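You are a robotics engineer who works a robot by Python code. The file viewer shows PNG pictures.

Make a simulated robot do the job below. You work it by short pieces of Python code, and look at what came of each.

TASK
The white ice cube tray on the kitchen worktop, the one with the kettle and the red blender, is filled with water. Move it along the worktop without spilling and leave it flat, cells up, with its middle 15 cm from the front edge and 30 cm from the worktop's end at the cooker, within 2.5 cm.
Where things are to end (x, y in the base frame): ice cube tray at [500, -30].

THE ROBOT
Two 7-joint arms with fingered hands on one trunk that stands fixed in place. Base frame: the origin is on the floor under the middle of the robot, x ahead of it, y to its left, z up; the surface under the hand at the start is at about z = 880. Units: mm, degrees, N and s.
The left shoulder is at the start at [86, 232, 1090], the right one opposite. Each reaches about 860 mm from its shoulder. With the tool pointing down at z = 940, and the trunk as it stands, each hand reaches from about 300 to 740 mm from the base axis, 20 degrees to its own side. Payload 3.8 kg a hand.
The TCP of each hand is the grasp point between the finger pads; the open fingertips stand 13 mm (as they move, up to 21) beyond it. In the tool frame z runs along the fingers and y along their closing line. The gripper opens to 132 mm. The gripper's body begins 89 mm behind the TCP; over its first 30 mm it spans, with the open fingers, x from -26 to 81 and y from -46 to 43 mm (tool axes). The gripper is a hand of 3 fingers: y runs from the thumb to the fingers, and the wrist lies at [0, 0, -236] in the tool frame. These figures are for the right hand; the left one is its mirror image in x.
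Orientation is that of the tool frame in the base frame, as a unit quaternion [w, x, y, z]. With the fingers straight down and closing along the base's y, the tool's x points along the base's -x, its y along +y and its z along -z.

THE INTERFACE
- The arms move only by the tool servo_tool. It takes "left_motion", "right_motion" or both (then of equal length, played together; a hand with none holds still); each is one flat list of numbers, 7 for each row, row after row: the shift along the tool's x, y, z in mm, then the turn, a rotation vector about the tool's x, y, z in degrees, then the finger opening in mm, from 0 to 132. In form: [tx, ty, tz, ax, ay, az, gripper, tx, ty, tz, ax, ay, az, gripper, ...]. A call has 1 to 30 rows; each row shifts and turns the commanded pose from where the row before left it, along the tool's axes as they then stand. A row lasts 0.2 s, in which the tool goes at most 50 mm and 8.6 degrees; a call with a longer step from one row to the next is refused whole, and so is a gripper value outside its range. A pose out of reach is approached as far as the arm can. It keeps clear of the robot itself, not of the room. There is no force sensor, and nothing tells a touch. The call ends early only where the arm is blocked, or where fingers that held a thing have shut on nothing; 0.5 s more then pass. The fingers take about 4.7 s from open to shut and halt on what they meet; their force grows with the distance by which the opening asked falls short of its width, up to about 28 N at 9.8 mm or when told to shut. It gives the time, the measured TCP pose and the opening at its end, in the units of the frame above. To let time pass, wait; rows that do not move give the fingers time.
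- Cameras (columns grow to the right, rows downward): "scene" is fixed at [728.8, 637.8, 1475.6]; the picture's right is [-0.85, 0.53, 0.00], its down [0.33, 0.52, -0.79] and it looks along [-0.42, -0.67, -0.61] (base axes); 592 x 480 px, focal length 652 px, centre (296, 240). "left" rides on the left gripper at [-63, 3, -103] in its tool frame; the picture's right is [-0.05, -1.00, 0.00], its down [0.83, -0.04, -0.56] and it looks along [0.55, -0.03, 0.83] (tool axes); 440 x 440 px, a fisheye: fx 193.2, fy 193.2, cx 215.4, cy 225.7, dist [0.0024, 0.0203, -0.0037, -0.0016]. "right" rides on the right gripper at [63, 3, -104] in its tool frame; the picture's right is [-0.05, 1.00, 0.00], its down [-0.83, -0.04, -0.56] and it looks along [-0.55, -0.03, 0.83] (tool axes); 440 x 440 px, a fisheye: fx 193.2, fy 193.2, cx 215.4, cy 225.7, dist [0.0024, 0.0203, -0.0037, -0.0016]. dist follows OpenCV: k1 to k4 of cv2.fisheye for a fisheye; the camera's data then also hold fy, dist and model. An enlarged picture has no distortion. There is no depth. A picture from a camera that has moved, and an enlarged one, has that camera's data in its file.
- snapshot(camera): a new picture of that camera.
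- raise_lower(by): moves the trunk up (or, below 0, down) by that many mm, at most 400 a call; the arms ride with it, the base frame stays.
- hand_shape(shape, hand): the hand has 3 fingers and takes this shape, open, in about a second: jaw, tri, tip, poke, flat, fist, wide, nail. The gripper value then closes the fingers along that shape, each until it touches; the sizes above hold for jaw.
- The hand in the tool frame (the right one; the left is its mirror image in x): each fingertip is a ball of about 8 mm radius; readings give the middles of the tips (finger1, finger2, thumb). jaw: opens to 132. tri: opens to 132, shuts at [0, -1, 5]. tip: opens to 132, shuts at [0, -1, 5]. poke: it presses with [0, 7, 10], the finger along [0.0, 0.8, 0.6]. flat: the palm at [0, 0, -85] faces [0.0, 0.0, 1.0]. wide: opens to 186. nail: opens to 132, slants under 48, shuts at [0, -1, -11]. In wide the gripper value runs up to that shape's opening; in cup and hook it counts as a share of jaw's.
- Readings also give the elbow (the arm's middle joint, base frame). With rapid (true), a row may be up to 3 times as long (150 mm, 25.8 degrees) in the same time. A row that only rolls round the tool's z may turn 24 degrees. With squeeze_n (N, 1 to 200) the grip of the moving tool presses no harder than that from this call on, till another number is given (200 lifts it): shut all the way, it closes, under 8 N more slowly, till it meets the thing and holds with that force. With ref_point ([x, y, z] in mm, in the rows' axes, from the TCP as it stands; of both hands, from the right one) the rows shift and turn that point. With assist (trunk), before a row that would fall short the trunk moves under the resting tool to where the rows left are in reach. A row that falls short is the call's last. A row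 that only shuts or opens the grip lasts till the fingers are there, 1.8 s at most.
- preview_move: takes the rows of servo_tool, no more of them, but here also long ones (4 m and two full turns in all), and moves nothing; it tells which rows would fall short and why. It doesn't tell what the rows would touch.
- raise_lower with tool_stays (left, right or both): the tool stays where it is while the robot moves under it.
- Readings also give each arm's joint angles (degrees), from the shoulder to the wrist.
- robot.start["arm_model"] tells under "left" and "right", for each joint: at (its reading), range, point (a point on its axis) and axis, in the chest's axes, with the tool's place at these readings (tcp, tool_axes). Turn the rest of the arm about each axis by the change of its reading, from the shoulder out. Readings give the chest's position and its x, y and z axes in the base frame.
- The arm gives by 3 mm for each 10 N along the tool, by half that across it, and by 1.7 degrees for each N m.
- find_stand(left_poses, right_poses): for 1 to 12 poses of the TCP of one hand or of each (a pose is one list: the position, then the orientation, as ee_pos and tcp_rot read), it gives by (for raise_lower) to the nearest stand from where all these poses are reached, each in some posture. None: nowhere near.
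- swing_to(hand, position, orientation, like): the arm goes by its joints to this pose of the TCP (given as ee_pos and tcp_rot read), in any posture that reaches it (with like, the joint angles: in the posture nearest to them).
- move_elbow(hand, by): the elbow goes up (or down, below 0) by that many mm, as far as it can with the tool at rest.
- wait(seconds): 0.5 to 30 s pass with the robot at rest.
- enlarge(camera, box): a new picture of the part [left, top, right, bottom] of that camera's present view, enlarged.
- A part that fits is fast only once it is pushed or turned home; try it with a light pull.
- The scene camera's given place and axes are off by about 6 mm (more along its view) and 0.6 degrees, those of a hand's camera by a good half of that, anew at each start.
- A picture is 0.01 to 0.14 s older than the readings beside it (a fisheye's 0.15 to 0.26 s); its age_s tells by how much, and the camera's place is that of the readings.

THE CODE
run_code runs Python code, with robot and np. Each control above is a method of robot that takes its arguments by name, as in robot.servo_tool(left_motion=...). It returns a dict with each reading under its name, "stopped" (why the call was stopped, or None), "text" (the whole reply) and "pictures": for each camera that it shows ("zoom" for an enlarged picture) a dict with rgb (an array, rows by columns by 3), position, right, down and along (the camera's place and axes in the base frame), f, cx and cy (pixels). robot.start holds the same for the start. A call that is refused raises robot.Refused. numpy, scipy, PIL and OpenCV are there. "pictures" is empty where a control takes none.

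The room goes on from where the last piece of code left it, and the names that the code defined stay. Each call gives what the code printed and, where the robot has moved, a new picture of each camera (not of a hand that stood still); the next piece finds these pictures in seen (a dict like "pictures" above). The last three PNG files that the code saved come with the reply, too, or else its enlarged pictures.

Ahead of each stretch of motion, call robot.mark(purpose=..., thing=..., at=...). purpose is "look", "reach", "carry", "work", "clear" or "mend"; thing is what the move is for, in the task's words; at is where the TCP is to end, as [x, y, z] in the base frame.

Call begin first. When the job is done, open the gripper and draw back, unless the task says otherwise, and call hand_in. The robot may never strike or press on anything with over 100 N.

Request:
begin()

```text
The code runs in /workdir/runs/start0.
time_s: 0.0
left_ee_pos: [306.9, 209.3, 1152.7]
left_tcp_rot: [0.001, -0.002, 1.0, 0.0]
left_width: 131.9
left_shape: jaw
left_fingertips: [[-11.9, 74.7, 4.9], [12.0, 73.7, 5.3], [0.3, -74.8, 4.1]]
left_joint angles: [143.9, 83.1, -58.4, 117.2, -41.0, 115.2, -8.0]
left_elbow: [251.8, 462.3, 1241.6]
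right_ee_pos: [435.7, -53.1, 1086.5]
right_tcp_rot: [0.0, 0.001, 1.0, 0.0]
right_width: 131.8
right_shape: jaw
right_fingertips: [[12.3, 74.4, 5.9], [-12.9, 73.9, 5.4], [0.9, -75.5, 3.8]]
right_joint angles: [127.8, 47.8, -53.1, 96.0, 110.9, -115.2, -5.3]
right_elbow: [381.8, -314.5, 1186.2]
trunk travel left (down, up): [-374.0, 108.0]
chest position: [42.4, 1.9, 1072.7]
chest axes: [[0.8918, 0.0003, -0.4524], [-0.0004, 1.0, 0.0], [0.4524, 0.0002, 0.8918]]
at 0 s; pictures: scene, right, left
```

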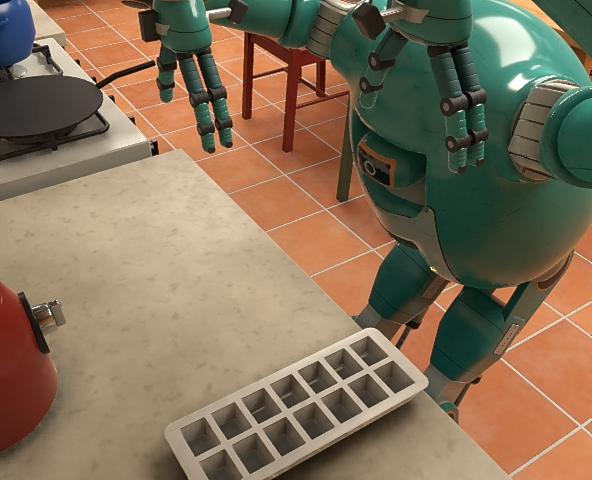

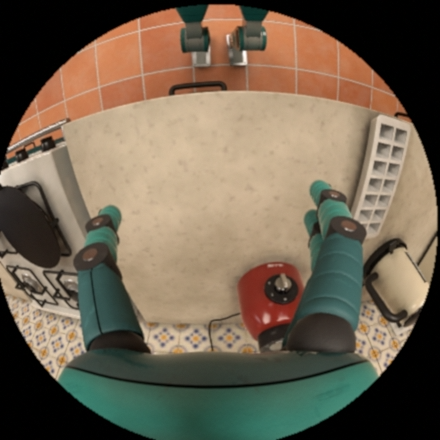

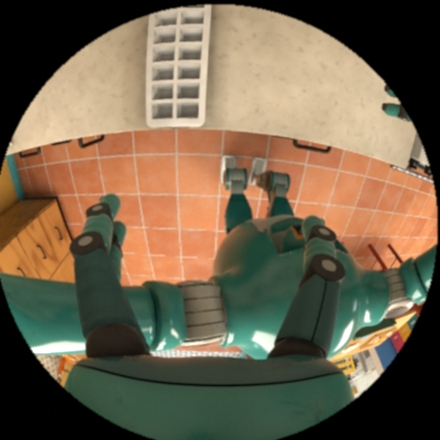

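```python
import json
from PIL import Image
s=robot.start
print(s.keys())
for k,p in s['pictures'].items():
    print(k,{a:(b if a!='rgb' else b.shape) for a,b in p.items()})
print(s['arm_model'])
z1=robot.enlarge(camera='scene',box=[150,300,450,480])
z2=robot.enlarge(camera='left',box=[120,0,250,140])
z3=robot.enlarge(camera='right',box=[320,100,440,250])
for z in (z1,z2,z3):
    print({a:(b if a!='rgb' else b.shape) for a,b in z['pictures']['zoom'].items()})
```

```text
dict_keys(['stopped', 'text', 'time_s', 'left_ee_pos', 'left_tcp_rot', 'left_width', 'left_shape', 'left_fingertips', 'left_joint angles', 'left_elbow', 'right_ee_pos', 'right_tcp_rot', 'right_width', 'right_shape', 'right_fingertips', 'right_joint angles', 'right_elbow', 'trunk travel left (down, up)', 'chest position', 'chest axes', 'pictures', 'arm_model'])
scene {'position': array([ 728.8,  637.8, 1475.6]), 'right': array([-0.847 ,  0.5316,  0.    ]), 'down': array([ 0.3263,  0.5198, -0.7895]), 'along': array([-0.4197, -0.6687, -0.6137]), 'f': 651.6, 'cx': 296.0, 'cy': 240.0, 'age_s': 0.045, 'rgb': (480, 592, 3)}
right {'position': array([ 373.8,  -48.8, 1190.3]), 'right': array([0.0529, 0.9986, 0.0013]), 'down': array([ 0.8292, -0.0447,  0.5572]), 'along': array([ 0.5564, -0.0284, -0.8304]), 'f': 193.2, 'cx': 215.4, 'cy': 225.7, 'fy': 193.2, 'dist': array([ 0.0024,  0.0203, -0.0037, -0.0016]), 'model': 'fisheye', 'age_s': 0.196, 'rgb': (440, 440, 3)}
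left {'position': array([ 370.3,  212.4, 1257.3]), 'right': array([ 0.0549, -0.9985,  0.0016]), 'down': array([-0.8312, -0.0448,  0.5542]), 'along': array([-0.5533, -0.0317, -0.8324]), 'f': 193.2, 'cx': 215.4, 'cy': 225.7, 'fy': 193.2, 'dist': array([ 0.0024,  0.0203, -0.0037, -0.0016]), 'model': 'fisheye', 'age_s': 0.215, 'rgb': (440, 440, 3)}
{'left': {'at': [143.92, 83.13, -58.39, 117.23, -41.03, 115.16, -8.01], 'range': [[-66.0, 170.0], [-23.0, 147.0], [-147.0, 147.0], [2.0, 144.0], [-164.0, 164.0], [-115.0, 115.0], [-172.0, 172.0]], 'point': [[20.0, 173.9, 0.0], [32.0, 232.0, 35.2], [55.2, 307.0, 91.8], [110.4, 463.9, 247.1], [109.7, 390.7, 314.9], [93.6, 209.5, 403.4], [118.6, 209.4, 354.4]], 'axis': [[0.0, -0.9553, -0.2955], [-0.8081, -0.1741, 0.5627], [-0.2401, -0.775, -0.5845], [0.9701, -0.1702, -0.1728], [0.0792, 0.8957, -0.4375], [0.8823, 0.1412, 0.449], [-0.4536, 0.0007, 0.8912]], 'slides': [False, False, False, False, False, False, False], 'tcp': [200.8, 209.3, 192.8], 'tool_axes': [[-0.8912, -0.002, -0.4536], [-0.0014, 1.0, -0.0015], [0.4536, -0.0007, -0.8912]]}, 'right': {'at': [127.8, 47.84, -53.06, 95.99, 110.86, -115.17, -5.31], 'range': [[-66.0, 170.0], [-23.0, 147.0], [-147.0, 147.0], [2.0, 144.0], [-164.0, 164.0], [-115.0, 115.0], [-172.0, 172.0]], 'point': [[20.0, -173.9, 0.0], [36.1, -233.2, 31.4], [101.9, -265.2, 94.7], [253.9, -314.2, 256.9], [262.6, -235.5, 317.4], [239.0, -53.2, 402.1], [263.9, -53.2, 353.0]], 'axis': [[0.0, -0.9553, 0.2955], [0.6128, -0.2335, -0.7549], [0.6798, -0.3313, 0.6543], [-0.7319, -0.3628, 0.5768], [-0.117, 0.9008, 0.4182], [0.8879, -0.0938, 0.4504], [0.4524, 0.0007, -0.8918]], 'slides': [False, False, False, False, False, False, False], 'tcp': [345.9, -53.0, 191.3], 'tool_axes': [[-0.8918, 0.0013, -0.4524], [0.0008, 1.0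, 0.0012], [0.4524, 0.0007, -0.8918]]}}
{'position': array([ 728.8,  637.8, 1475.6]), 'right': array([-0.847 ,  0.5316,  0.    ]), 'down': array([ 0.3263,  0.5198, -0.7895]), 'along': array([-0.4197, -0.6687, -0.6137]), 'f': 1285.8, 'cx': 288.1, 'cy': 6.4, 'age_s': 0.045, 'rgb': (480, 592, 3)}
{'position': array([ 370.3,  212.4, 1257.3]), 'right': array([ 0.0549, -0.9985,  0.0016]), 'down': array([-0.8312, -0.0448,  0.5542]), 'along': array([-0.5533, -0.0317, -0.8324]), 'f': 102.6, 'cx': 219.8, 'cy': 219.8, 'age_s': 0.215, 'rgb': (440, 440, 3)}
{'position': array([ 373.8,  -48.8, 1190.3]), 'right': array([0.0529, 0.9986, 0.0013]), 'down': array([ 0.8292, -0.0447,  0.5572]), 'along': array([ 0.5564, -0.0284, -0.8304]), 'f': 102.6, 'cx': 219.8, 'cy': 219.8, 'age_s': 0.196, 'rgb': (440, 440, 3)}
at 0 s; pictures: 002_zoom.png, 003_zoom.png, 004_zoom.png
```

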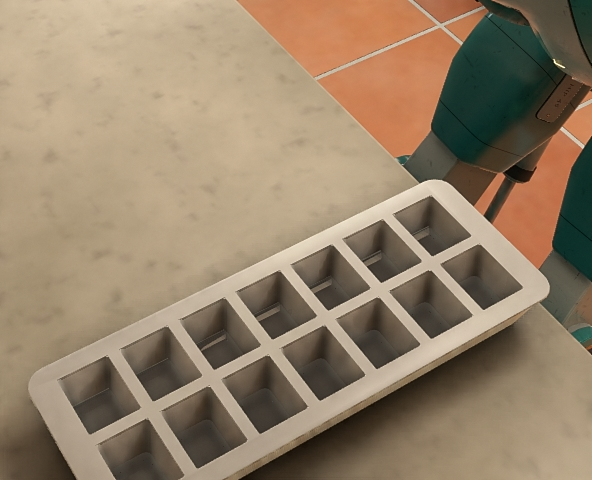

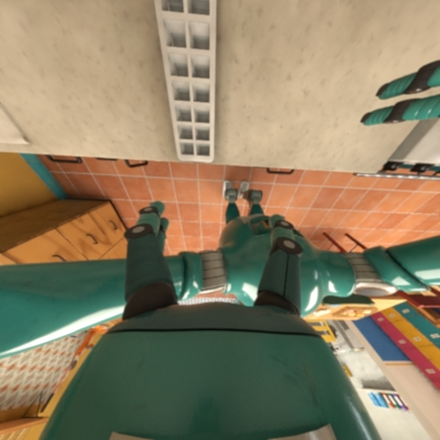

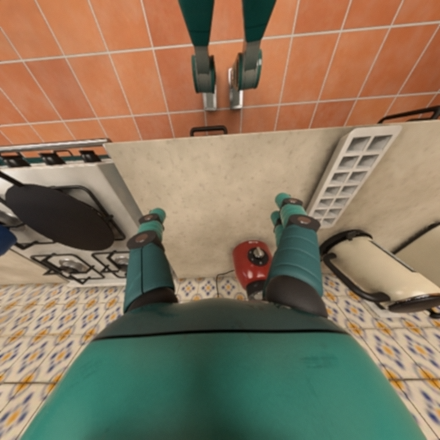

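```python
import cv2
from scipy.spatial.transform import Rotation as Rot
def ray(p,u,v):
    if p.get('model')=='fisheye':
        K=np.array([[p['f'],0,p['cx']],[0,p['fy'],p['cy']],[0,0,1.]])
        x=(u-p['cx'])/p['f'];y=(v-p['cy'])/p['fy']
        td=np.hypot(x,y);t=td;k=p['dist']
        for i in range(20):
            t-= (t*(1+k[0]*t**2+k[1]*t**4+k[2]*t**6+k[3]*t**8)-td)/(1+3*k[0]*t**2+5*k[1]*t**4+7*k[2]*t**6+9*k[3]*t**8)
        c=np.array([x/td*np.sin(t),y/td*np.sin(t),np.cos(t)])
    else:
        c=np.array([(u-p['cx'])/p['f'],(v-p['cy'])/p['f'],1])
    d=c[0]*p['right']+c[1]*p['down']+c[2]*p['along']
    return d/np.linalg.norm(d)
def hit(p,u,v,z):
    d=ray(p,u,v);o=np.array(p['position']);return o+d*(z-o[2])/d[2]
def proj(p,P):
    P=np.atleast_2d(P)-p['position']
    c=np.stack([P@p['right'],P@p['down'],P@p['along']],-1)
    if p.get('model')=='fisheye':
        r=np.hypot(c[:,0],c[:,1]);t=np.arctan2(r,c[:,2]);k=p['dist']
        td=t*(1+k[0]*t**2+k[1]*t**4+k[2]*t**6+k[3]*t**8)
        return np.stack([p['cx']+p['f']*td*c[:,0]/r,p['cy']+p['fy']*td*c[:,1]/r],-1)
    return np.stack([p['cx']+p['f']*c[:,0]/c[:,2],p['cy']+p['f']*c[:,1]/c[:,2]],-1)
def ortho(p,z,x0,x1,y0,y1,sc=2):
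    # picture: up=+x , left=+y
    xs=np.arange(x1,x0,-1/sc);ys=np.arange(y1,y0,-1/sc)
    X,Y=np.meshgrid(xs,ys,indexing='ij')
    uv=proj(p,np.stack([X.ravel(),Y.ravel(),np.full(X.size,z)],-1)).astype(np.float32).reshape(X.shape+(2,))
    im=cv2.remap(p['rgb'],uv[...,0]-0.0,uv[...,1]-0.0,cv2.INTER_CUBIC)
    im=np.ascontiguousarray(im)
    for x in range(int(np.ceil(x0/50))*50,x1,50):
        r=int((x1-x)*sc);cv2.line(im,(0,r),(12,r),(0,255,255),1);cv2.putText(im,str(x),(12,r+4),0,0.4,(0,0,255),1)
    for y in range(int(np.ceil(y0/50))*50,y1,50):
        c=int((y1-y)*sc);cv2.line(im,(c,0),(c,12),(0,255,255),1);cv2.putText(im,str(y),(c-12,24),0,0.4,(0,0,255),1)
    return im
P0=s['pictures']
ims=[ortho(P0[k],910,300,700,150,400,2) for k in ('scene','left','right')]
Image.fromarray(np.hstack(ims)).save('a.png')
ims=[ortho(P0[k],880,250,950,-450,550,0.8) for k in ('scene','right')]
Image.fromarray(np.vstack(ims)).save('b.png')
```

```text
at 0 s; pictures: a.png, b.png
```

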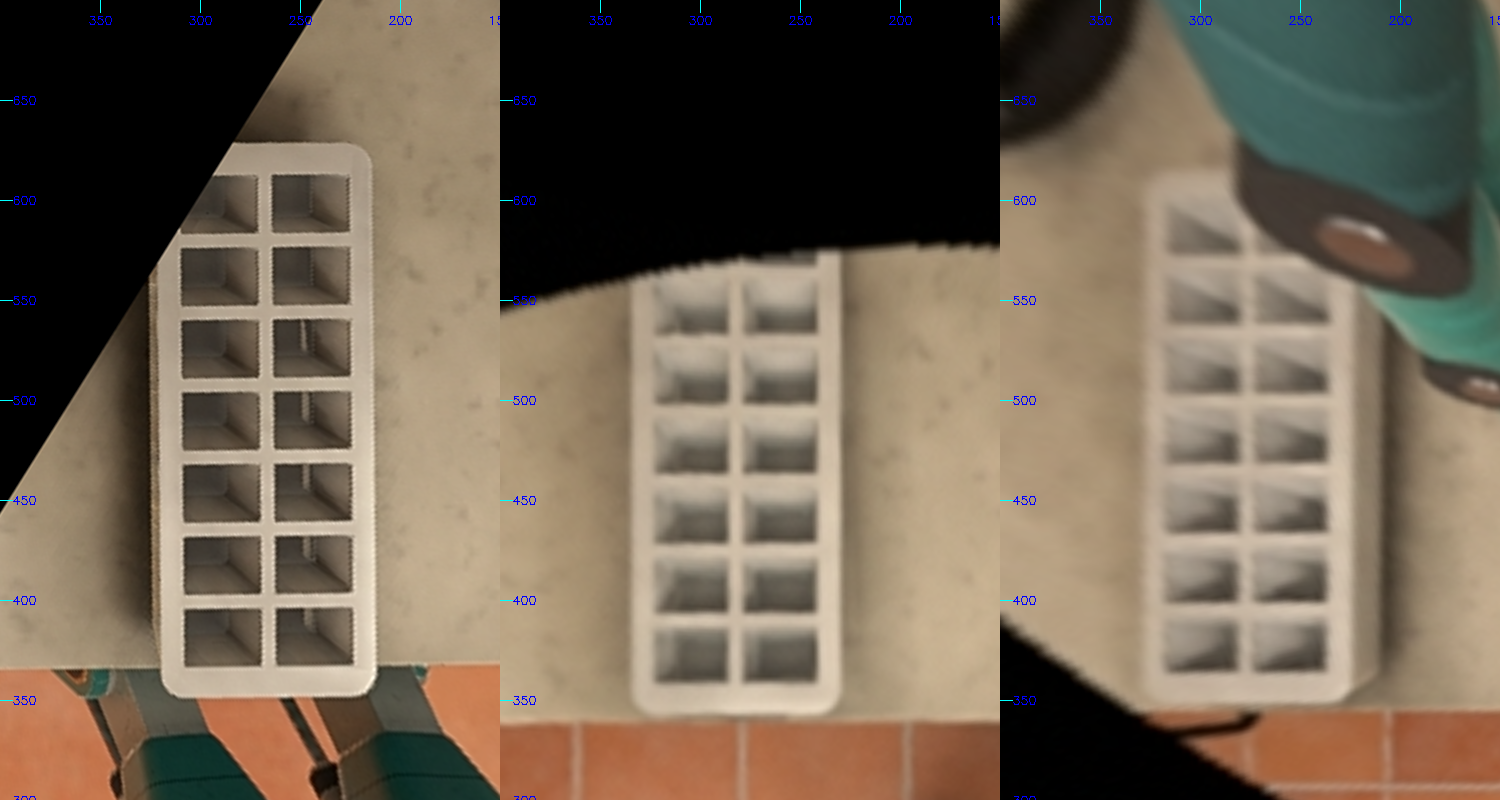

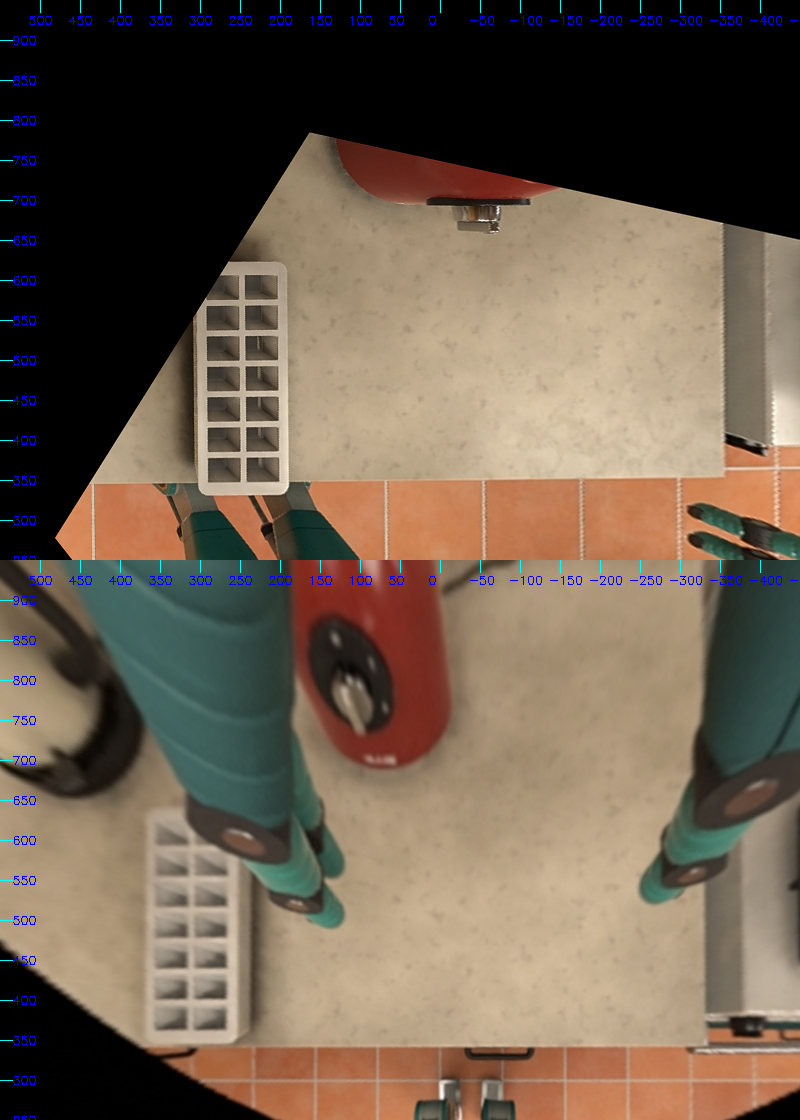

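```python
za=robot.enlarge(camera='scene',box=[335,320,445,420])['pictures']['zoom']
zb=robot.enlarge(camera='scene',box=[240,390,350,480])['pictures']['zoom']
zc=robot.enlarge(camera='scene',box=[130,60,260,170])['pictures']['zoom']
for z in (za,zb,zc): print({a:(b if a!='rgb' else b.shape) for a,b in z.items()})
```

```text
{'position': array([ 728.8,  637.8, 1475.6]), 'right': array([-0.847 ,  0.5316,  0.    ]), 'down': array([ 0.3263,  0.5198, -0.7895]), 'along': array([-0.4197, -0.6687, -0.6137]), 'f': 3127.7, 'cx': -155.2, 'cy': -384.0, 'age_s': 0.045, 'rgb': (480, 592, 3)}
{'position': array([ 728.8,  637.8, 1475.6]), 'right': array([-0.847 ,  0.5316,  0.    ]), 'down': array([ 0.3263,  0.5198, -0.7895]), 'along': array([-0.4197, -0.6687, -0.6137]), 'f': 3475.2, 'cx': 301.3, 'cy': -800.0, 'age_s': 0.045, 'rgb': (480, 592, 3)}
{'position': array([ 728.8,  637.8, 1475.6]), 'right': array([-0.847 ,  0.5316,  0.    ]), 'down': array([ 0.3263,  0.5198, -0.7895]), 'along': array([-0.4197, -0.6687, -0.6137]), 'f': 2843.3, 'cx': 736.7, 'cy': 785.5, 'age_s': 0.045, 'rgb': (480, 592, 3)}
at 0 s; pictures: 005_zoom.png, 006_zoom.png, 007_zoom.png
```

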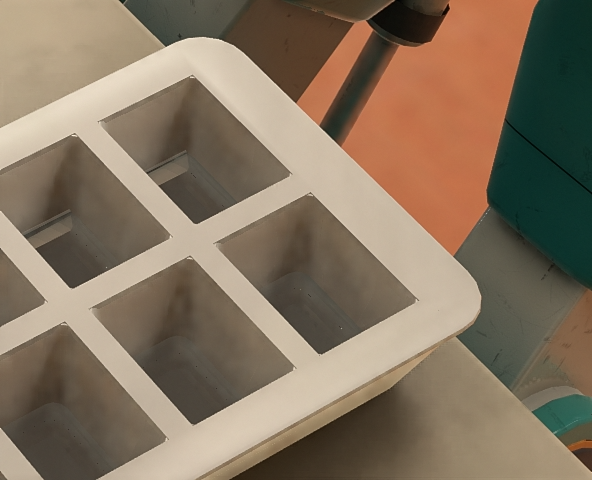

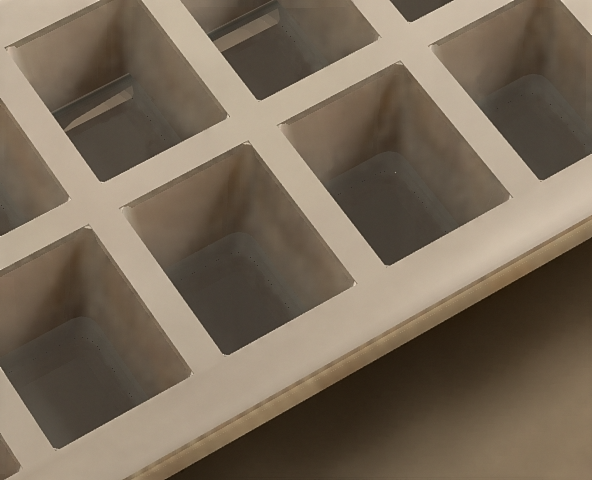

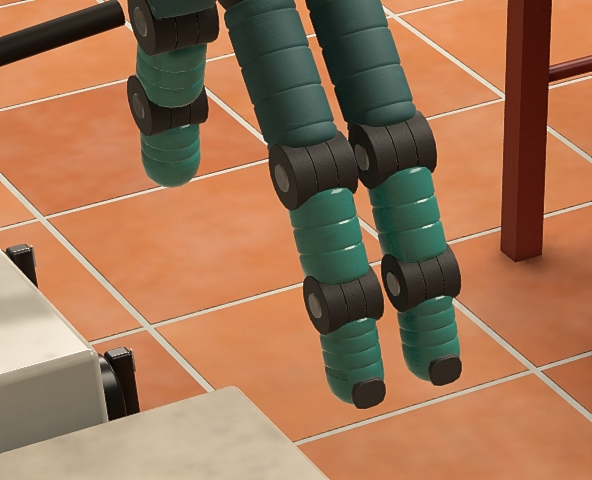

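```python
zl=robot.enlarge(camera='left',box=[140,60,220,135])['pictures']['zoom']
zr=robot.enlarge(camera='right',box=[350,110,400,180])['pictures']['zoom']
zr2=robot.enlarge(camera='right',box=[340,170,405,240])['pictures']['zoom']
for z in (zl,zr,zr2): print({a:(b if a!='rgb' else b.shape) for a,b in z.items()})
```

```text
{'position': array([ 370.3,  212.4, 1257.3]), 'right': array([ 0.0549, -0.9985,  0.0016]), 'down': array([-0.8312, -0.0448,  0.5542]), 'along': array([-0.5533, -0.0317, -0.8324]), 'f': 617.9, 'cx': 381.5, 'cy': 752.5, 'age_s': 0.215, 'rgb': (440, 440, 3)}
{'position': array([ 373.8,  -48.8, 1190.3]), 'right': array([0.0529, 0.9986, 0.0013]), 'down': array([ 0.8292, -0.0447,  0.5572]), 'along': array([ 0.5564, -0.0284, -0.8304]), 'f': 532.8, 'cx': -452.7, 'cy': 576.2, 'age_s': 0.196, 'rgb': (440, 440, 3)}
{'position': array([ 373.8,  -48.8, 1190.3]), 'right': array([0.0529, 0.9986, 0.0013]), 'down': array([ 0.8292, -0.0447,  0.5572]), 'along': array([ 0.5564, -0.0284, -0.8304]), 'f': 577.6, 'cx': -433.0, 'cy': 316.6, 'age_s': 0.196, 'rgb': (440, 440, 3)}
at 0 s; pictures: 008_zoom.png, 009_zoom.png, 010_zoom.png
```

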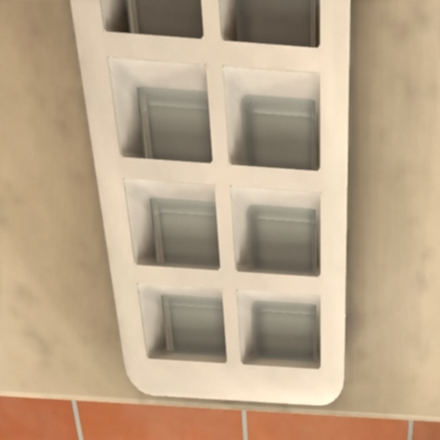

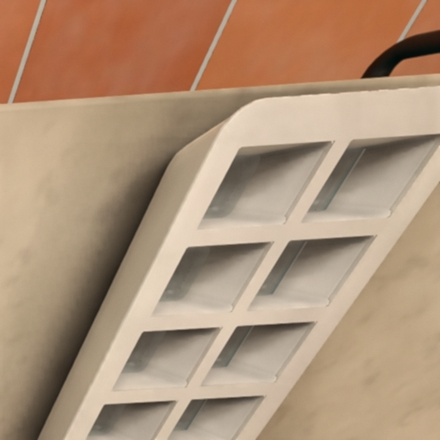

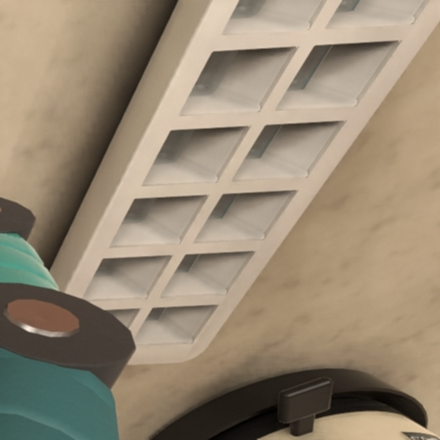

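```python
Z1=z1['pictures']['zoom']
ims=[ortho(p,910,330,490,195,345,4) for p in (Z1,zl,zr)]
Image.fromarray(np.hstack(ims)).save('a.png')
ims=[ortho(p,910,470,640,195,345,4) for p in (Z1,zr2)]
Image.fromarray(np.hstack(ims)).save('b.png')
def tips(r,h):
    q=r[h+'_tcp_rot'];R=Rot.from_quat([q[1],q[2],q[3],q[0]])
    return np.array(r[h+'_ee_pos'])+R.apply(r[h+'_fingertips'])
zd=robot.enlarge(camera='scene',box=[350,70,500,190])['pictures']['zoom']
out=[]
for z,h in ((zc,'right'),(zd,'left')):
    im=z['rgb'].copy()
    for P,uv in zip(tips(s,h),proj(z,tips(s,h))):
        r=8*z['f']/((P-z['position'])@z['along'])
        print(h,P,uv,r)
        cv2.circle(im,(int(uv[0]),int(uv[1])),int(r),(255,255,0),1)
    out.append(im)
Image.fromarray(np.hstack(out)).save('c.png')
```

```text
right [ 423.54882445   21.32445118 1080.6       ] [485.44512158 392.49362608] 29.05912914147553
right [ 448.74777405   20.77405223 1081.1       ] [402.36321138 414.90943975] 29.45479339141757
right [ 434.64900195 -128.598049   1082.7       ] [223.6124568  188.48387045] 25.93458290326361
left [ 318.51088245  284.04702176 1147.82351088] [459.24055801 425.42475823] 33.73091203151422
left [ 294.61592142  282.95143184 1147.37571592] [528.69738183 396.65974977] 33.131408032176545
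left [ 306.90740146  134.4994148  1148.5997074 ] [110.15097667 166.07532339] 28.801122027674882
at 0 s; pictures: a.png, b.png, c.png
```

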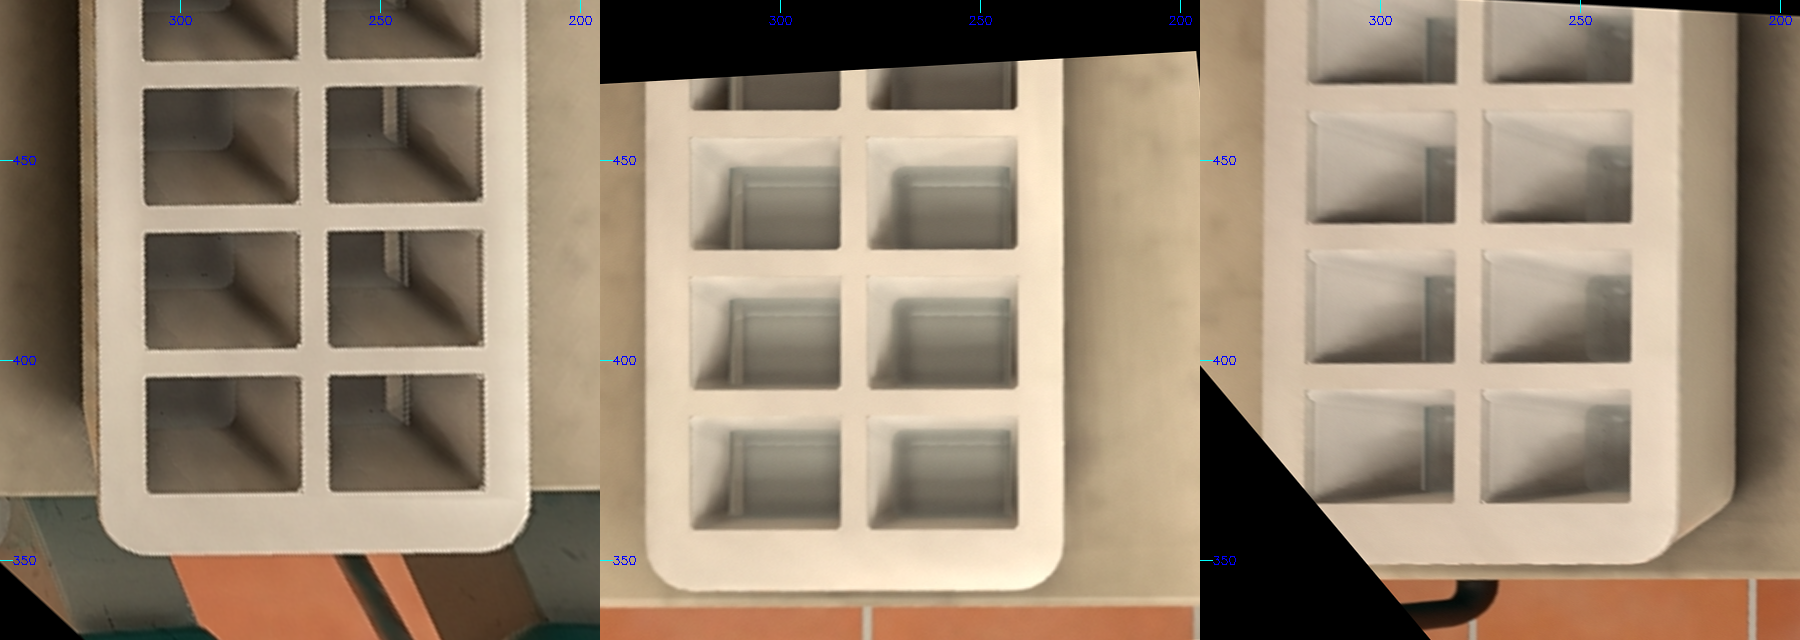

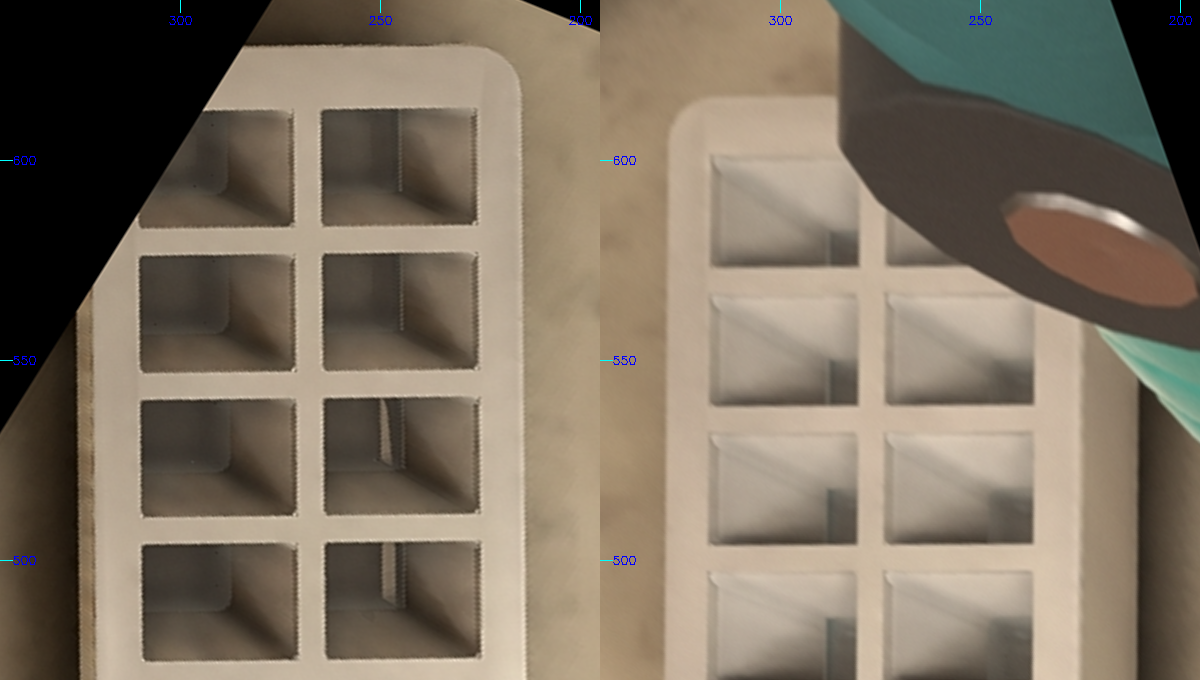

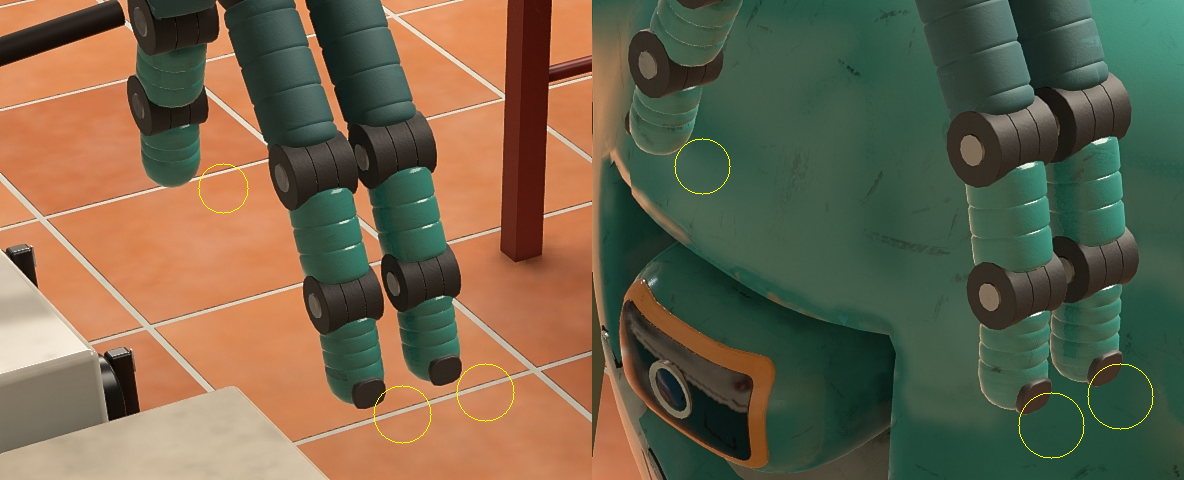

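```python
from scipy.optimize import least_squares
def o2w(u,v,x1,y1=345,sc=4,z=910): return np.array([x1-v/sc,y1-u/sc,z])
# (cam, world point on ortho plane, row, sx(-1 near/+1 far), col(+1 left,-1 right), sy)
obs=[('scene',o2w(147,493,490),0,-1,1,1),('scene',o2w(302,492,490),0,-1,1,-1),('scene',o2w(146,376,490),0,1,1,1),('scene',o2w(330,491,490),0,-1,-1,1),
('scene',o2w(485,490,490),0,-1,-1,-1),('scene',o2w(143,87,490),2,1,1,1),('scene',o2w(482,85,490),2,1,-1,-1),('scene',o2w(477,108,640),6,1,-1,-1),('scene',o2w(321,109,640),6,1,-1,1),('scene',o2w(140,372,640),5,-1,1,1),
('left',o2w(91,529,490),0,-1,1,1),('left',o2w(419,529,490),0,-1,-1,-1),('left',o2w(91,138,490),2,1,1,1),('left',o2w(418,136,490),2,1,-1,-1),
('right',o2w(431,503,490),0,-1,-1,-1),('right',o2w(106,390,490),0,1,1,1),('right',o2w(107,111,490),2,1,1,1),('right',o2w(432,110,490),2,1,-1,-1),
('right',o2w(110,155,640),6,1,1,1),('right',o2w(433,543,640),4,-1,-1,-1),('right',o2w(108,544,640),4,-1,1,1)]
edge=[('scene',o2w(0,496,490)),('scene',o2w(599,490,490)),('left',o2w(0,606,490)),('left',o2w(599,606,490)),('right',o2w(300,579,490)),('right',o2w(599,579,490)),('scene',hit(zc,240,388,910))]
tipobs=[(ray(zc,*uv),P) for uv,P in zip([(431,356),(354,379),(170,160)],tips(s,'right'))]+[(ray(zd,*uv),P) for uv,P in zip([(421,378),(494,351),(69,125)],tips(s,'left'))]
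cams=['scene','left','right']
def camc(x,c):
    i=cams.index(c)*6
    return P0[c]['position']+x[i:i+3],Rot.from_rotvec(np.radians(x[i+3:i+6]))
def res(x):
    cx,cy,cz,yaw,px,py,wx,wy,ex,tz=x[18:]
    r=[]
    for c,W,row,sx,col,sy in obs:
        o,R=camc(x,c);d=R.apply(W-P0[c]['position'])
        L=np.array([(row-3)*px+sx*wx/2,col*py/2+sy*wy/2,0]);P=np.array([cx,cy,cz])+Rot.from_euler('z',yaw,degrees=True).apply(L)
        r+=list((o+d*(cz-o[2])/d[2]-P)[:2]/0.35)
    for c,W in edge:
        o,R=camc(x,c);d=R.apply(W-P0[c]['position'])
        r.append(((o+d*(tz-o[2])/d[2])[0]-ex)/0.6)
    for d,P in tipobs:
        o,R=camc(x,'scene');d=R.apply(d);r+=list(np.cross(d,P-o)/1.5)
    for i,(a,b) in enumerate([(6,.6),(3,.3),(3,.3)]):
        r+=list(x[6*i:6*i+3]/a)+list(x[6*i+3:6*i+6]/b)
    r.append((tz-880)/4)
    return np.array(r)
x0=np.r_[np.zeros(18),480,278,910,0,35,44,28,37,350,880]
f=least_squares(res,x0)
np.set_printoptions(precision=2,suppress=True,linewidth=150)
print(f.x[:18].reshape(3,6));print(f.x[18:]);print(np.sqrt(np.diag(np.linalg.inv(f.jac.T@f.jac)))[18:]);print(f.cost)
def corr(p,c,x=f.x):
    o,R=camc(x,c);q=dict(p);q['position']=o
    for k in('right','down','along'):q[k]=R.apply(p[k])
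    return q
print('corner',hit(corr(zc,'scene'),235,385,f.x[-1]))
```

```text
[[ -5.6    1.16 -12.54   0.07   0.08  -0.58]
 [  5.58  -1.65   3.15  -0.    -0.35  -0.13]
 [ -0.3   -1.49   1.09   0.28  -0.26  -0.07]]
[485.47 280.06 910.76  -0.02  35.23  44.65  28.44  37.86 343.24 876.98]
[1.15 1.42 1.81 0.13 0.18 0.31 0.22 0.29 1.4  2.1 ]
10.811202402746257
corner [ 344.   -330.32  876.98]
at 0 s; pictures: none, as the robot has not moved
```

```python
def Rq(q): return Rot.from_quat([q[1],q[2],q[3],q[0]])
RD=Rq([0,0,1,0])
def mj(n):
    t=np.arange(1,n+1)/n;return 10*t**3-15*t**4+6*t**5
def rows(p0,R0,pts,Rs,g):
    out=[];p=np.array(p0,float);R=R0
    g=np.broadcast_to(g,len(pts))
    for P,Rn,gg in zip(pts,Rs,g):
        out+=list(R.inv().apply(np.array(P)-p))+list(np.degrees((R.inv()*Rn).as_rotvec()))+[float(gg)]
        p=np.array(P,float);R=Rn
    return [float(v) for v in out]
def bez(c,ts):
    c=np.array(c,float);from math import comb;n=len(c)-1
    return np.array([sum(comb(n,i)*t**i*(1-t)**(n-i)*c[i] for i in range(n+1)) for t in ts])
L=[(485,280,965),(485,280,908),(485,280,925),(491,125,925),(497,-30,925),(497,-30,908),(497,-30,1000)]
Rr=[(410,-270,1086.5)]*len(L)
pv=robot.preview_move(left_motion=rows(s['left_ee_pos'],Rq(s['left_tcp_rot']),L,[RD]*len(L),132),right_motion=rows(s['right_ee_pos'],Rq(s['right_tcp_rot']),Rr,[RD]*len(L),132))
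print(pv)
```

```text
{'stopped': None, 'text': 'every row is in reach\nleft fingertips at the last pose, as now bent (base frame): [[509.0, 43.0, 996.0], [485.0, 44.0, 996.0], [497.0, -105.0, 997.0]]\nright fingertips at the last pose, as now bent (base frame): [[399.0, -196.0, 1082.0], [423.0, -196.0, 1082.0], [411.0, -345.0, 1083.0]]', 'every row is in reach': '', 'left fingertips at the last pose, as now bent (base frame)': [[509.0, 43.0, 996.0], [485.0, 44.0, 996.0], [497.0, -105.0, 997.0]], 'right fingertips at the last pose, as now bent (base frame)': [[399.0, -196.0, 1082.0], [423.0, -196.0, 1082.0], [411.0, -345.0, 1083.0]], 'pictures': {}}
at 0 s; pictures: scene
```

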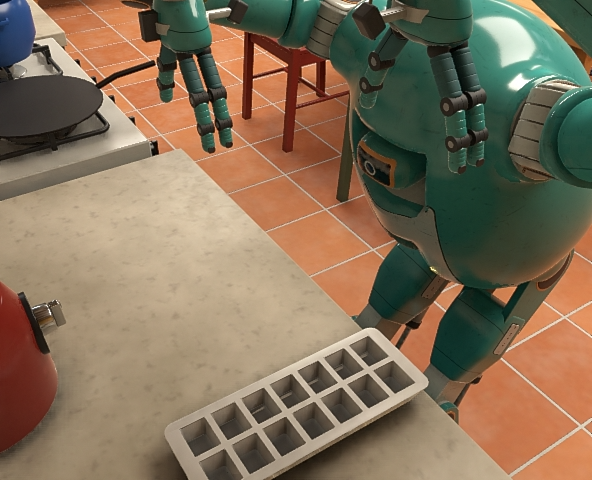

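```python
n=13;t=mj(n)
pl=bez([s['left_ee_pos'],(420,255,1110),(485,280,1050),(485,280,955)],t)
pr=bez([s['right_ee_pos'],(410,-270,1086.5)],t)
robot.mark(purpose='reach',thing='ice cube tray',at=[485,280,908])
r1=robot.servo_tool(left_motion=rows(s['left_ee_pos'],Rq(s['left_tcp_rot']),pl,[RD]*n,132),right_motion=rows(s['right_ee_pos'],Rq(s['right_tcp_rot']),pr,[RD]*n,132))
print(r1['text'])
```

```text
time_s: 3.0
left_ee_pos: [485.4, 278.9, 955.8]
left_tcp_rot: [0.001, -0.002, 1.0, 0.0]
left_width: 131.9
left_shape: jaw
left_fingertips: [[-11.9, 74.7, 4.9], [12.0, 73.7, 5.3], [0.3, -74.8, 4.1]]
left_joint angles: [116.0, 85.0, -73.1, 107.5, -74.4, 94.5, -39.9]
left_elbow: [274.8, 487.4, 1161.6]
right_ee_pos: [410.9, -269.8, 1087.0]
right_tcp_rot: [0.0, 0.001, 1.0, 0.001]
right_width: 131.8
right_shape: jaw
right_fingertips: [[12.3, 74.4, 5.9], [-12.9, 73.9, 5.4], [0.9, -75.5, 3.8]]
right_joint angles: [130.5, 88.5, -65.3, 110.4, 120.3, -110.8, -31.3]
right_elbow: [248.3, -487.4, 1200.9]
left joints allow a turn about the tool's z of: [130.0, -210.0]
right joints allow a turn about the tool's z of: [210.0, -140.0]
trunk travel left (down, up): [-374.0, 108.0]
chest position: [41.1, 1.0, 1072.9]
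chest axes: [[0.8923, 0.0, -0.4515], [0.0, 1.0, 0.0], [0.4515, 0.0, 0.8923]]
at 3 s; pictures: scene, right, left
```

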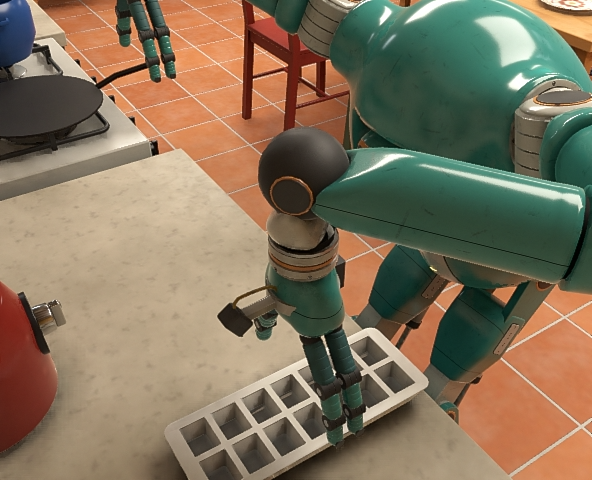

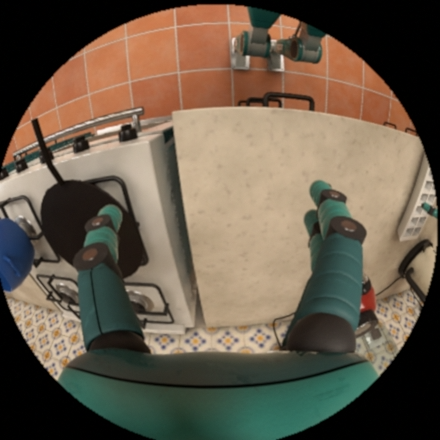

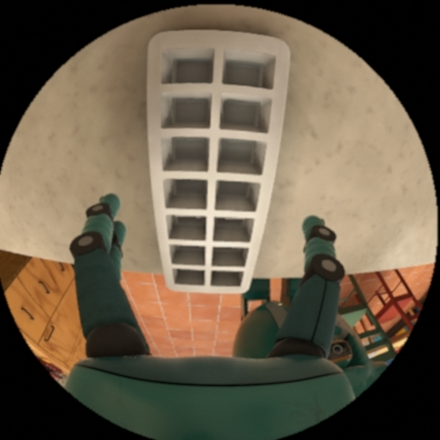

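```python
def corr2(p,c):
    i=cams.index(c)*6;R=Rot.from_rotvec(np.radians(f.x[i+3:i+6]));q=dict(p);q['position']=p['position']+f.x[i:i+3]
    for k in('right','down','along'):q[k]=R.apply(p[k])
    return q
def drawtray(im,c,x1,y1,sc):
    for row in range(7):
        for col in (1,-1):
            x=c[0]+(row-3)*35.23;y=c[1]+col*44.65/2
            cv2.rectangle(im,(int(round((y1-y-18.93)*sc)),int(round((x1-x-14.22)*sc))),(int(round((y1-y+18.93)*sc)),int(round((x1-x+14.22)*sc))),(255,0,0),1)
    return im
S1=dict(seen)
ims=[drawtray(ortho(p,910.8,335,635,200,360,3),(485.5,280),635,360,3) for p in (S1['left'],corr2(S1['left'],'left'))]
Image.fromarray(np.hstack(ims)).save('a.png')
z=robot.enlarge(camera='right',box=[150,95,200,140])['pictures']['zoom']
Image.fromarray(ortho(corr2(z,'right'),877,310,390,-380,-280,6)).save('b.png')
```

```text
at 3 s; pictures: a.png, b.png
```

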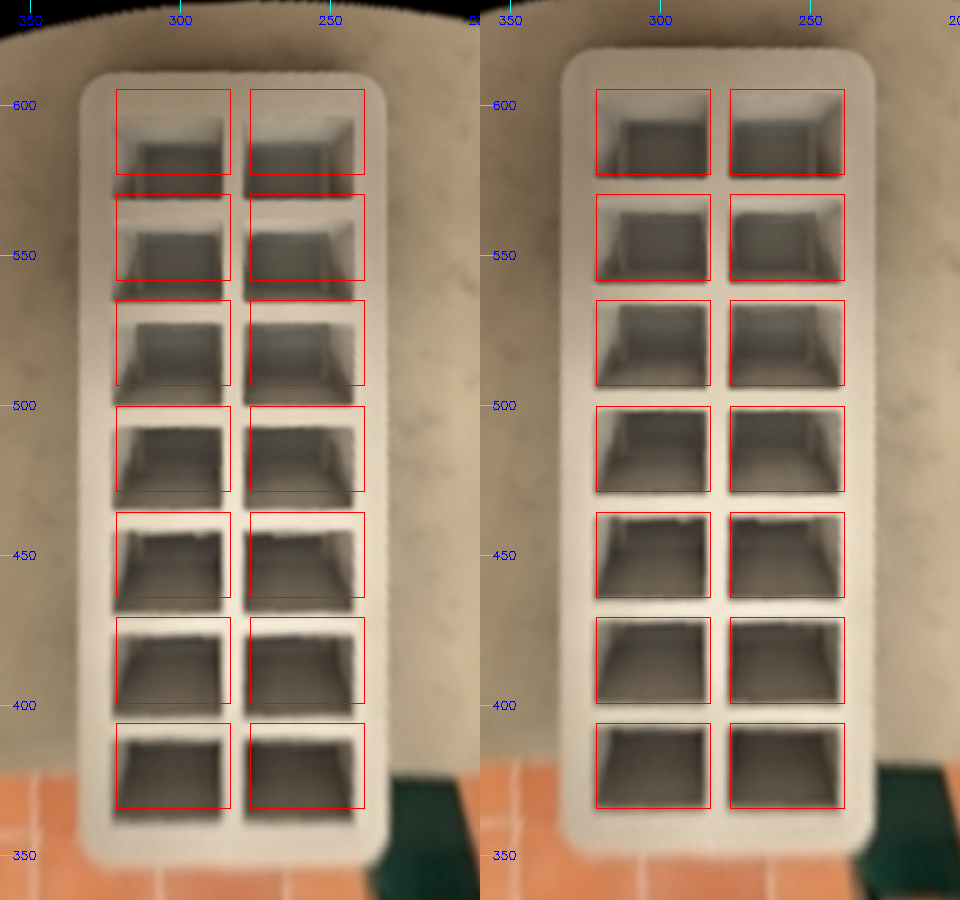

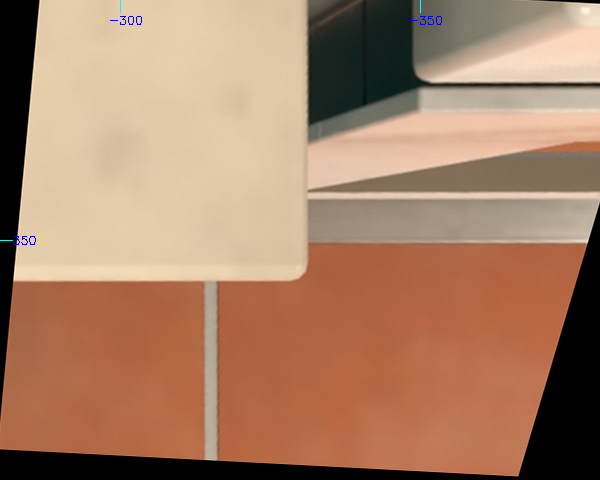

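```python
def tipim(z,cz,r,h='left'):
    im=z['rgb'].copy()
    for zz,col in ((z,(255,255,0)),(cz,(255,0,0))):
        for P,uv in zip(tips(r,h),proj(zz,tips(r,h))):
            rad=8*zz['f']/((P-zz['position'])@zz['along'])
            cv2.circle(im,(int(uv[0]),int(uv[1])),int(rad),col,1)
    return im
a=robot.enlarge(camera='left',box=[75,185,145,255])['pictures']['zoom']
b=robot.enlarge(camera='left',box=[285,200,355,270])['pictures']['zoom']
c=robot.enlarge(camera='scene',box=[230,300,400,470])['pictures']['zoom']
Image.fromarray(np.hstack([tipim(a,corr2(a,'left'),r1),tipim(b,corr2(b,'left'),r1)])).save('a.png')
Image.fromarray(tipim(c,corr2(c,'scene'),r1)).save('b.png')
```

```text
at 3 s; pictures: a.png, b.png
```

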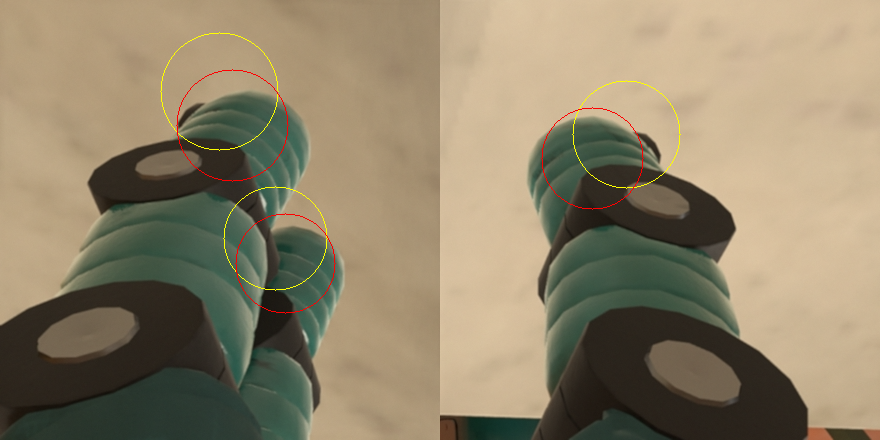

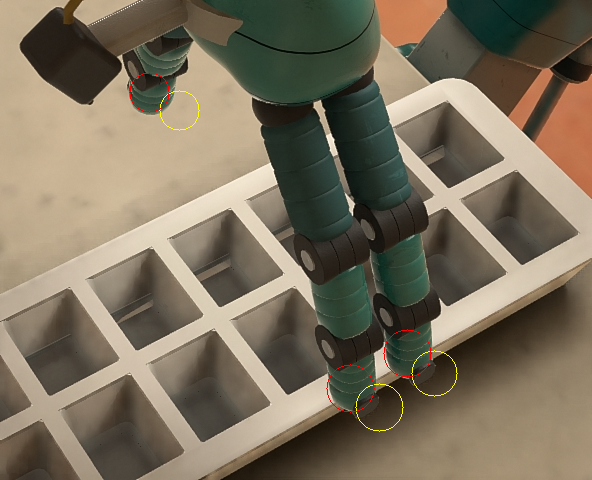

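```python
cmd=np.array([485,280,955.])
tgt=cmd+[0.3,1.2,-48.5]
n=6
robot.mark(purpose='reach',thing='ice cube tray',at=[485.5,280,907])
m=rows(cmd,RD,bez([cmd,tgt],mj(n)),[RD]*n,132)+[0,0,0,0,0,0,90]+[0,0,0,0,0,0,90]
r2=robot.servo_tool(left_motion=m,squeeze_n=16)
cmd=tgt
print(r2['text'])
c=robot.enlarge(camera='scene',box=[220,310,400,480])['pictures']['zoom']
a=robot.enlarge(camera='left',box=[85,130,345,330])['pictures']['zoom']
```

```text
time_s: 6.1
left_ee_pos: [486.9, 281.7, 907.6]
left_tcp_rot: [0.001, -0.002, 1.0, -0.001]
left_width: 95.1
left_shape: jaw
left_fingertips: [[-12.0, 54.8, 6.4], [12.0, 53.7, 5.7], [-0.4, -59.7, 3.0]]
left_joint angles: [112.8, 85.0, -77.8, 109.5, -77.8, 87.4, -39.9]
left_elbow: [271.1, 490.1, 1152.5]
right_ee_pos: [410.6, -270.3, 1086.7]
right_tcp_rot: [0.0, 0.002, 1.0, 0.0]
right_width: 131.8
right_shape: jaw
right_fingertips: [[12.3, 74.4, 5.9], [-12.9, 73.9, 5.4], [0.9, -75.5, 3.8]]
right_joint angles: [132.1, 88.9, -67.4, 110.6, 120.5, -110.1, -31.7]
right_elbow: [246.0, -487.6, 1205.3]
left joints allow a turn about the tool's z of: [130.0, -210.0]
trunk travel left (down, up): [-374.0, 108.0]
chest position: [41.1, 1.1, 1073.3]
chest axes: [[0.8926, 0.0, -0.4509], [0.0, 1.0, -0.0001], [0.4509, 0.0, 0.8926]]
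at 6 s; pictures: scene, left, 021_zoom.png, 022_zoom.png
```

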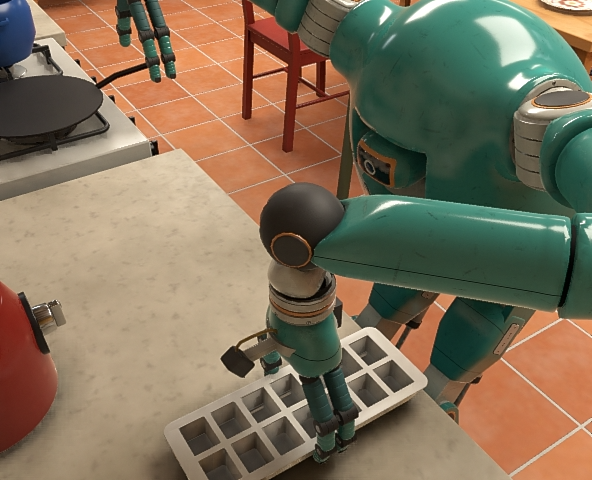

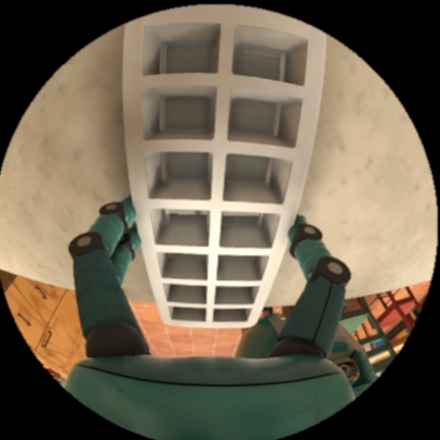

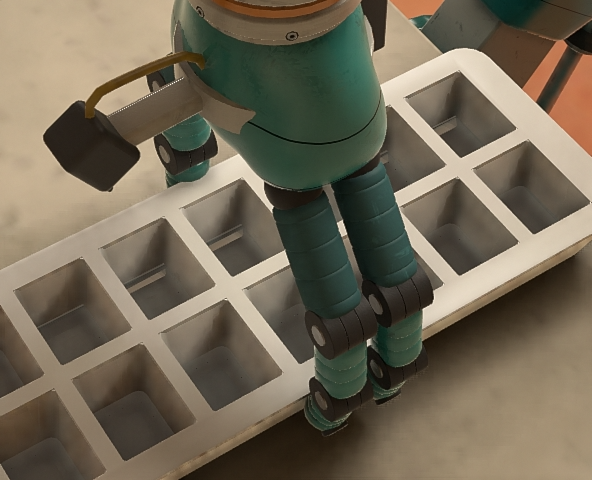

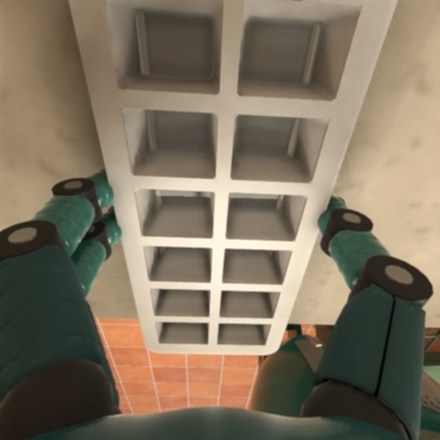

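```python
S2=dict(seen);a2=a;c2=c
robot.mark(purpose='carry',thing='ice cube tray',at=[497,-29,907])
tgt=cmd+[0,0,14];n=7
r3=robot.servo_tool(left_motion=rows(cmd,RD,bez([cmd,tgt],mj(n)),[RD]*n,85))
cmd=tgt
print(r3['text'])
c3=robot.enlarge(camera='scene',box=[220,310,400,480])['pictures']['zoom']
a3=robot.enlarge(camera='left',box=[85,130,345,330])['pictures']['zoom']
```

```text
time_s: 7.8
left_ee_pos: [486.6, 281.1, 921.5]
left_tcp_rot: [0.001, -0.002, 1.0, 0.0]
left_width: 94.5
left_shape: jaw
left_fingertips: [[-12.0, 54.8, 6.4], [12.0, 53.7, 5.7], [-0.4, -59.7, 3.0]]
left_joint angles: [114.0, 85.3, -76.8, 109.3, -76.8, 89.3, -39.9]
left_elbow: [273.6, 490.1, 1152.9]
right_ee_pos: [410.5, -270.3, 1086.8]
right_tcp_rot: [0.0, 0.001, 1.0, 0.0]
right_width: 131.8
right_shape: jaw
right_fingertips: [[12.3, 74.4, 5.9], [-12.9, 73.9, 5.4], [0.9, -75.5, 3.8]]
right_joint angles: [132.1, 88.9, -67.4, 110.6, 120.5, -110.1, -31.7]
right_elbow: [246.0, -487.6, 1205.3]
left joints allow a turn about the tool's z of: [130.0, -210.0]
trunk travel left (down, up): [-374.0, 108.0]
chest position: [41.0, 1.0, 1073.3]
chest axes: [[0.8926, 0.0, -0.4509], [0.0, 1.0, 0.0], [0.4509, 0.0, 0.8926]]
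at 9 s; pictures: scene, left, 025_zoom.png, 026_zoom.png
```

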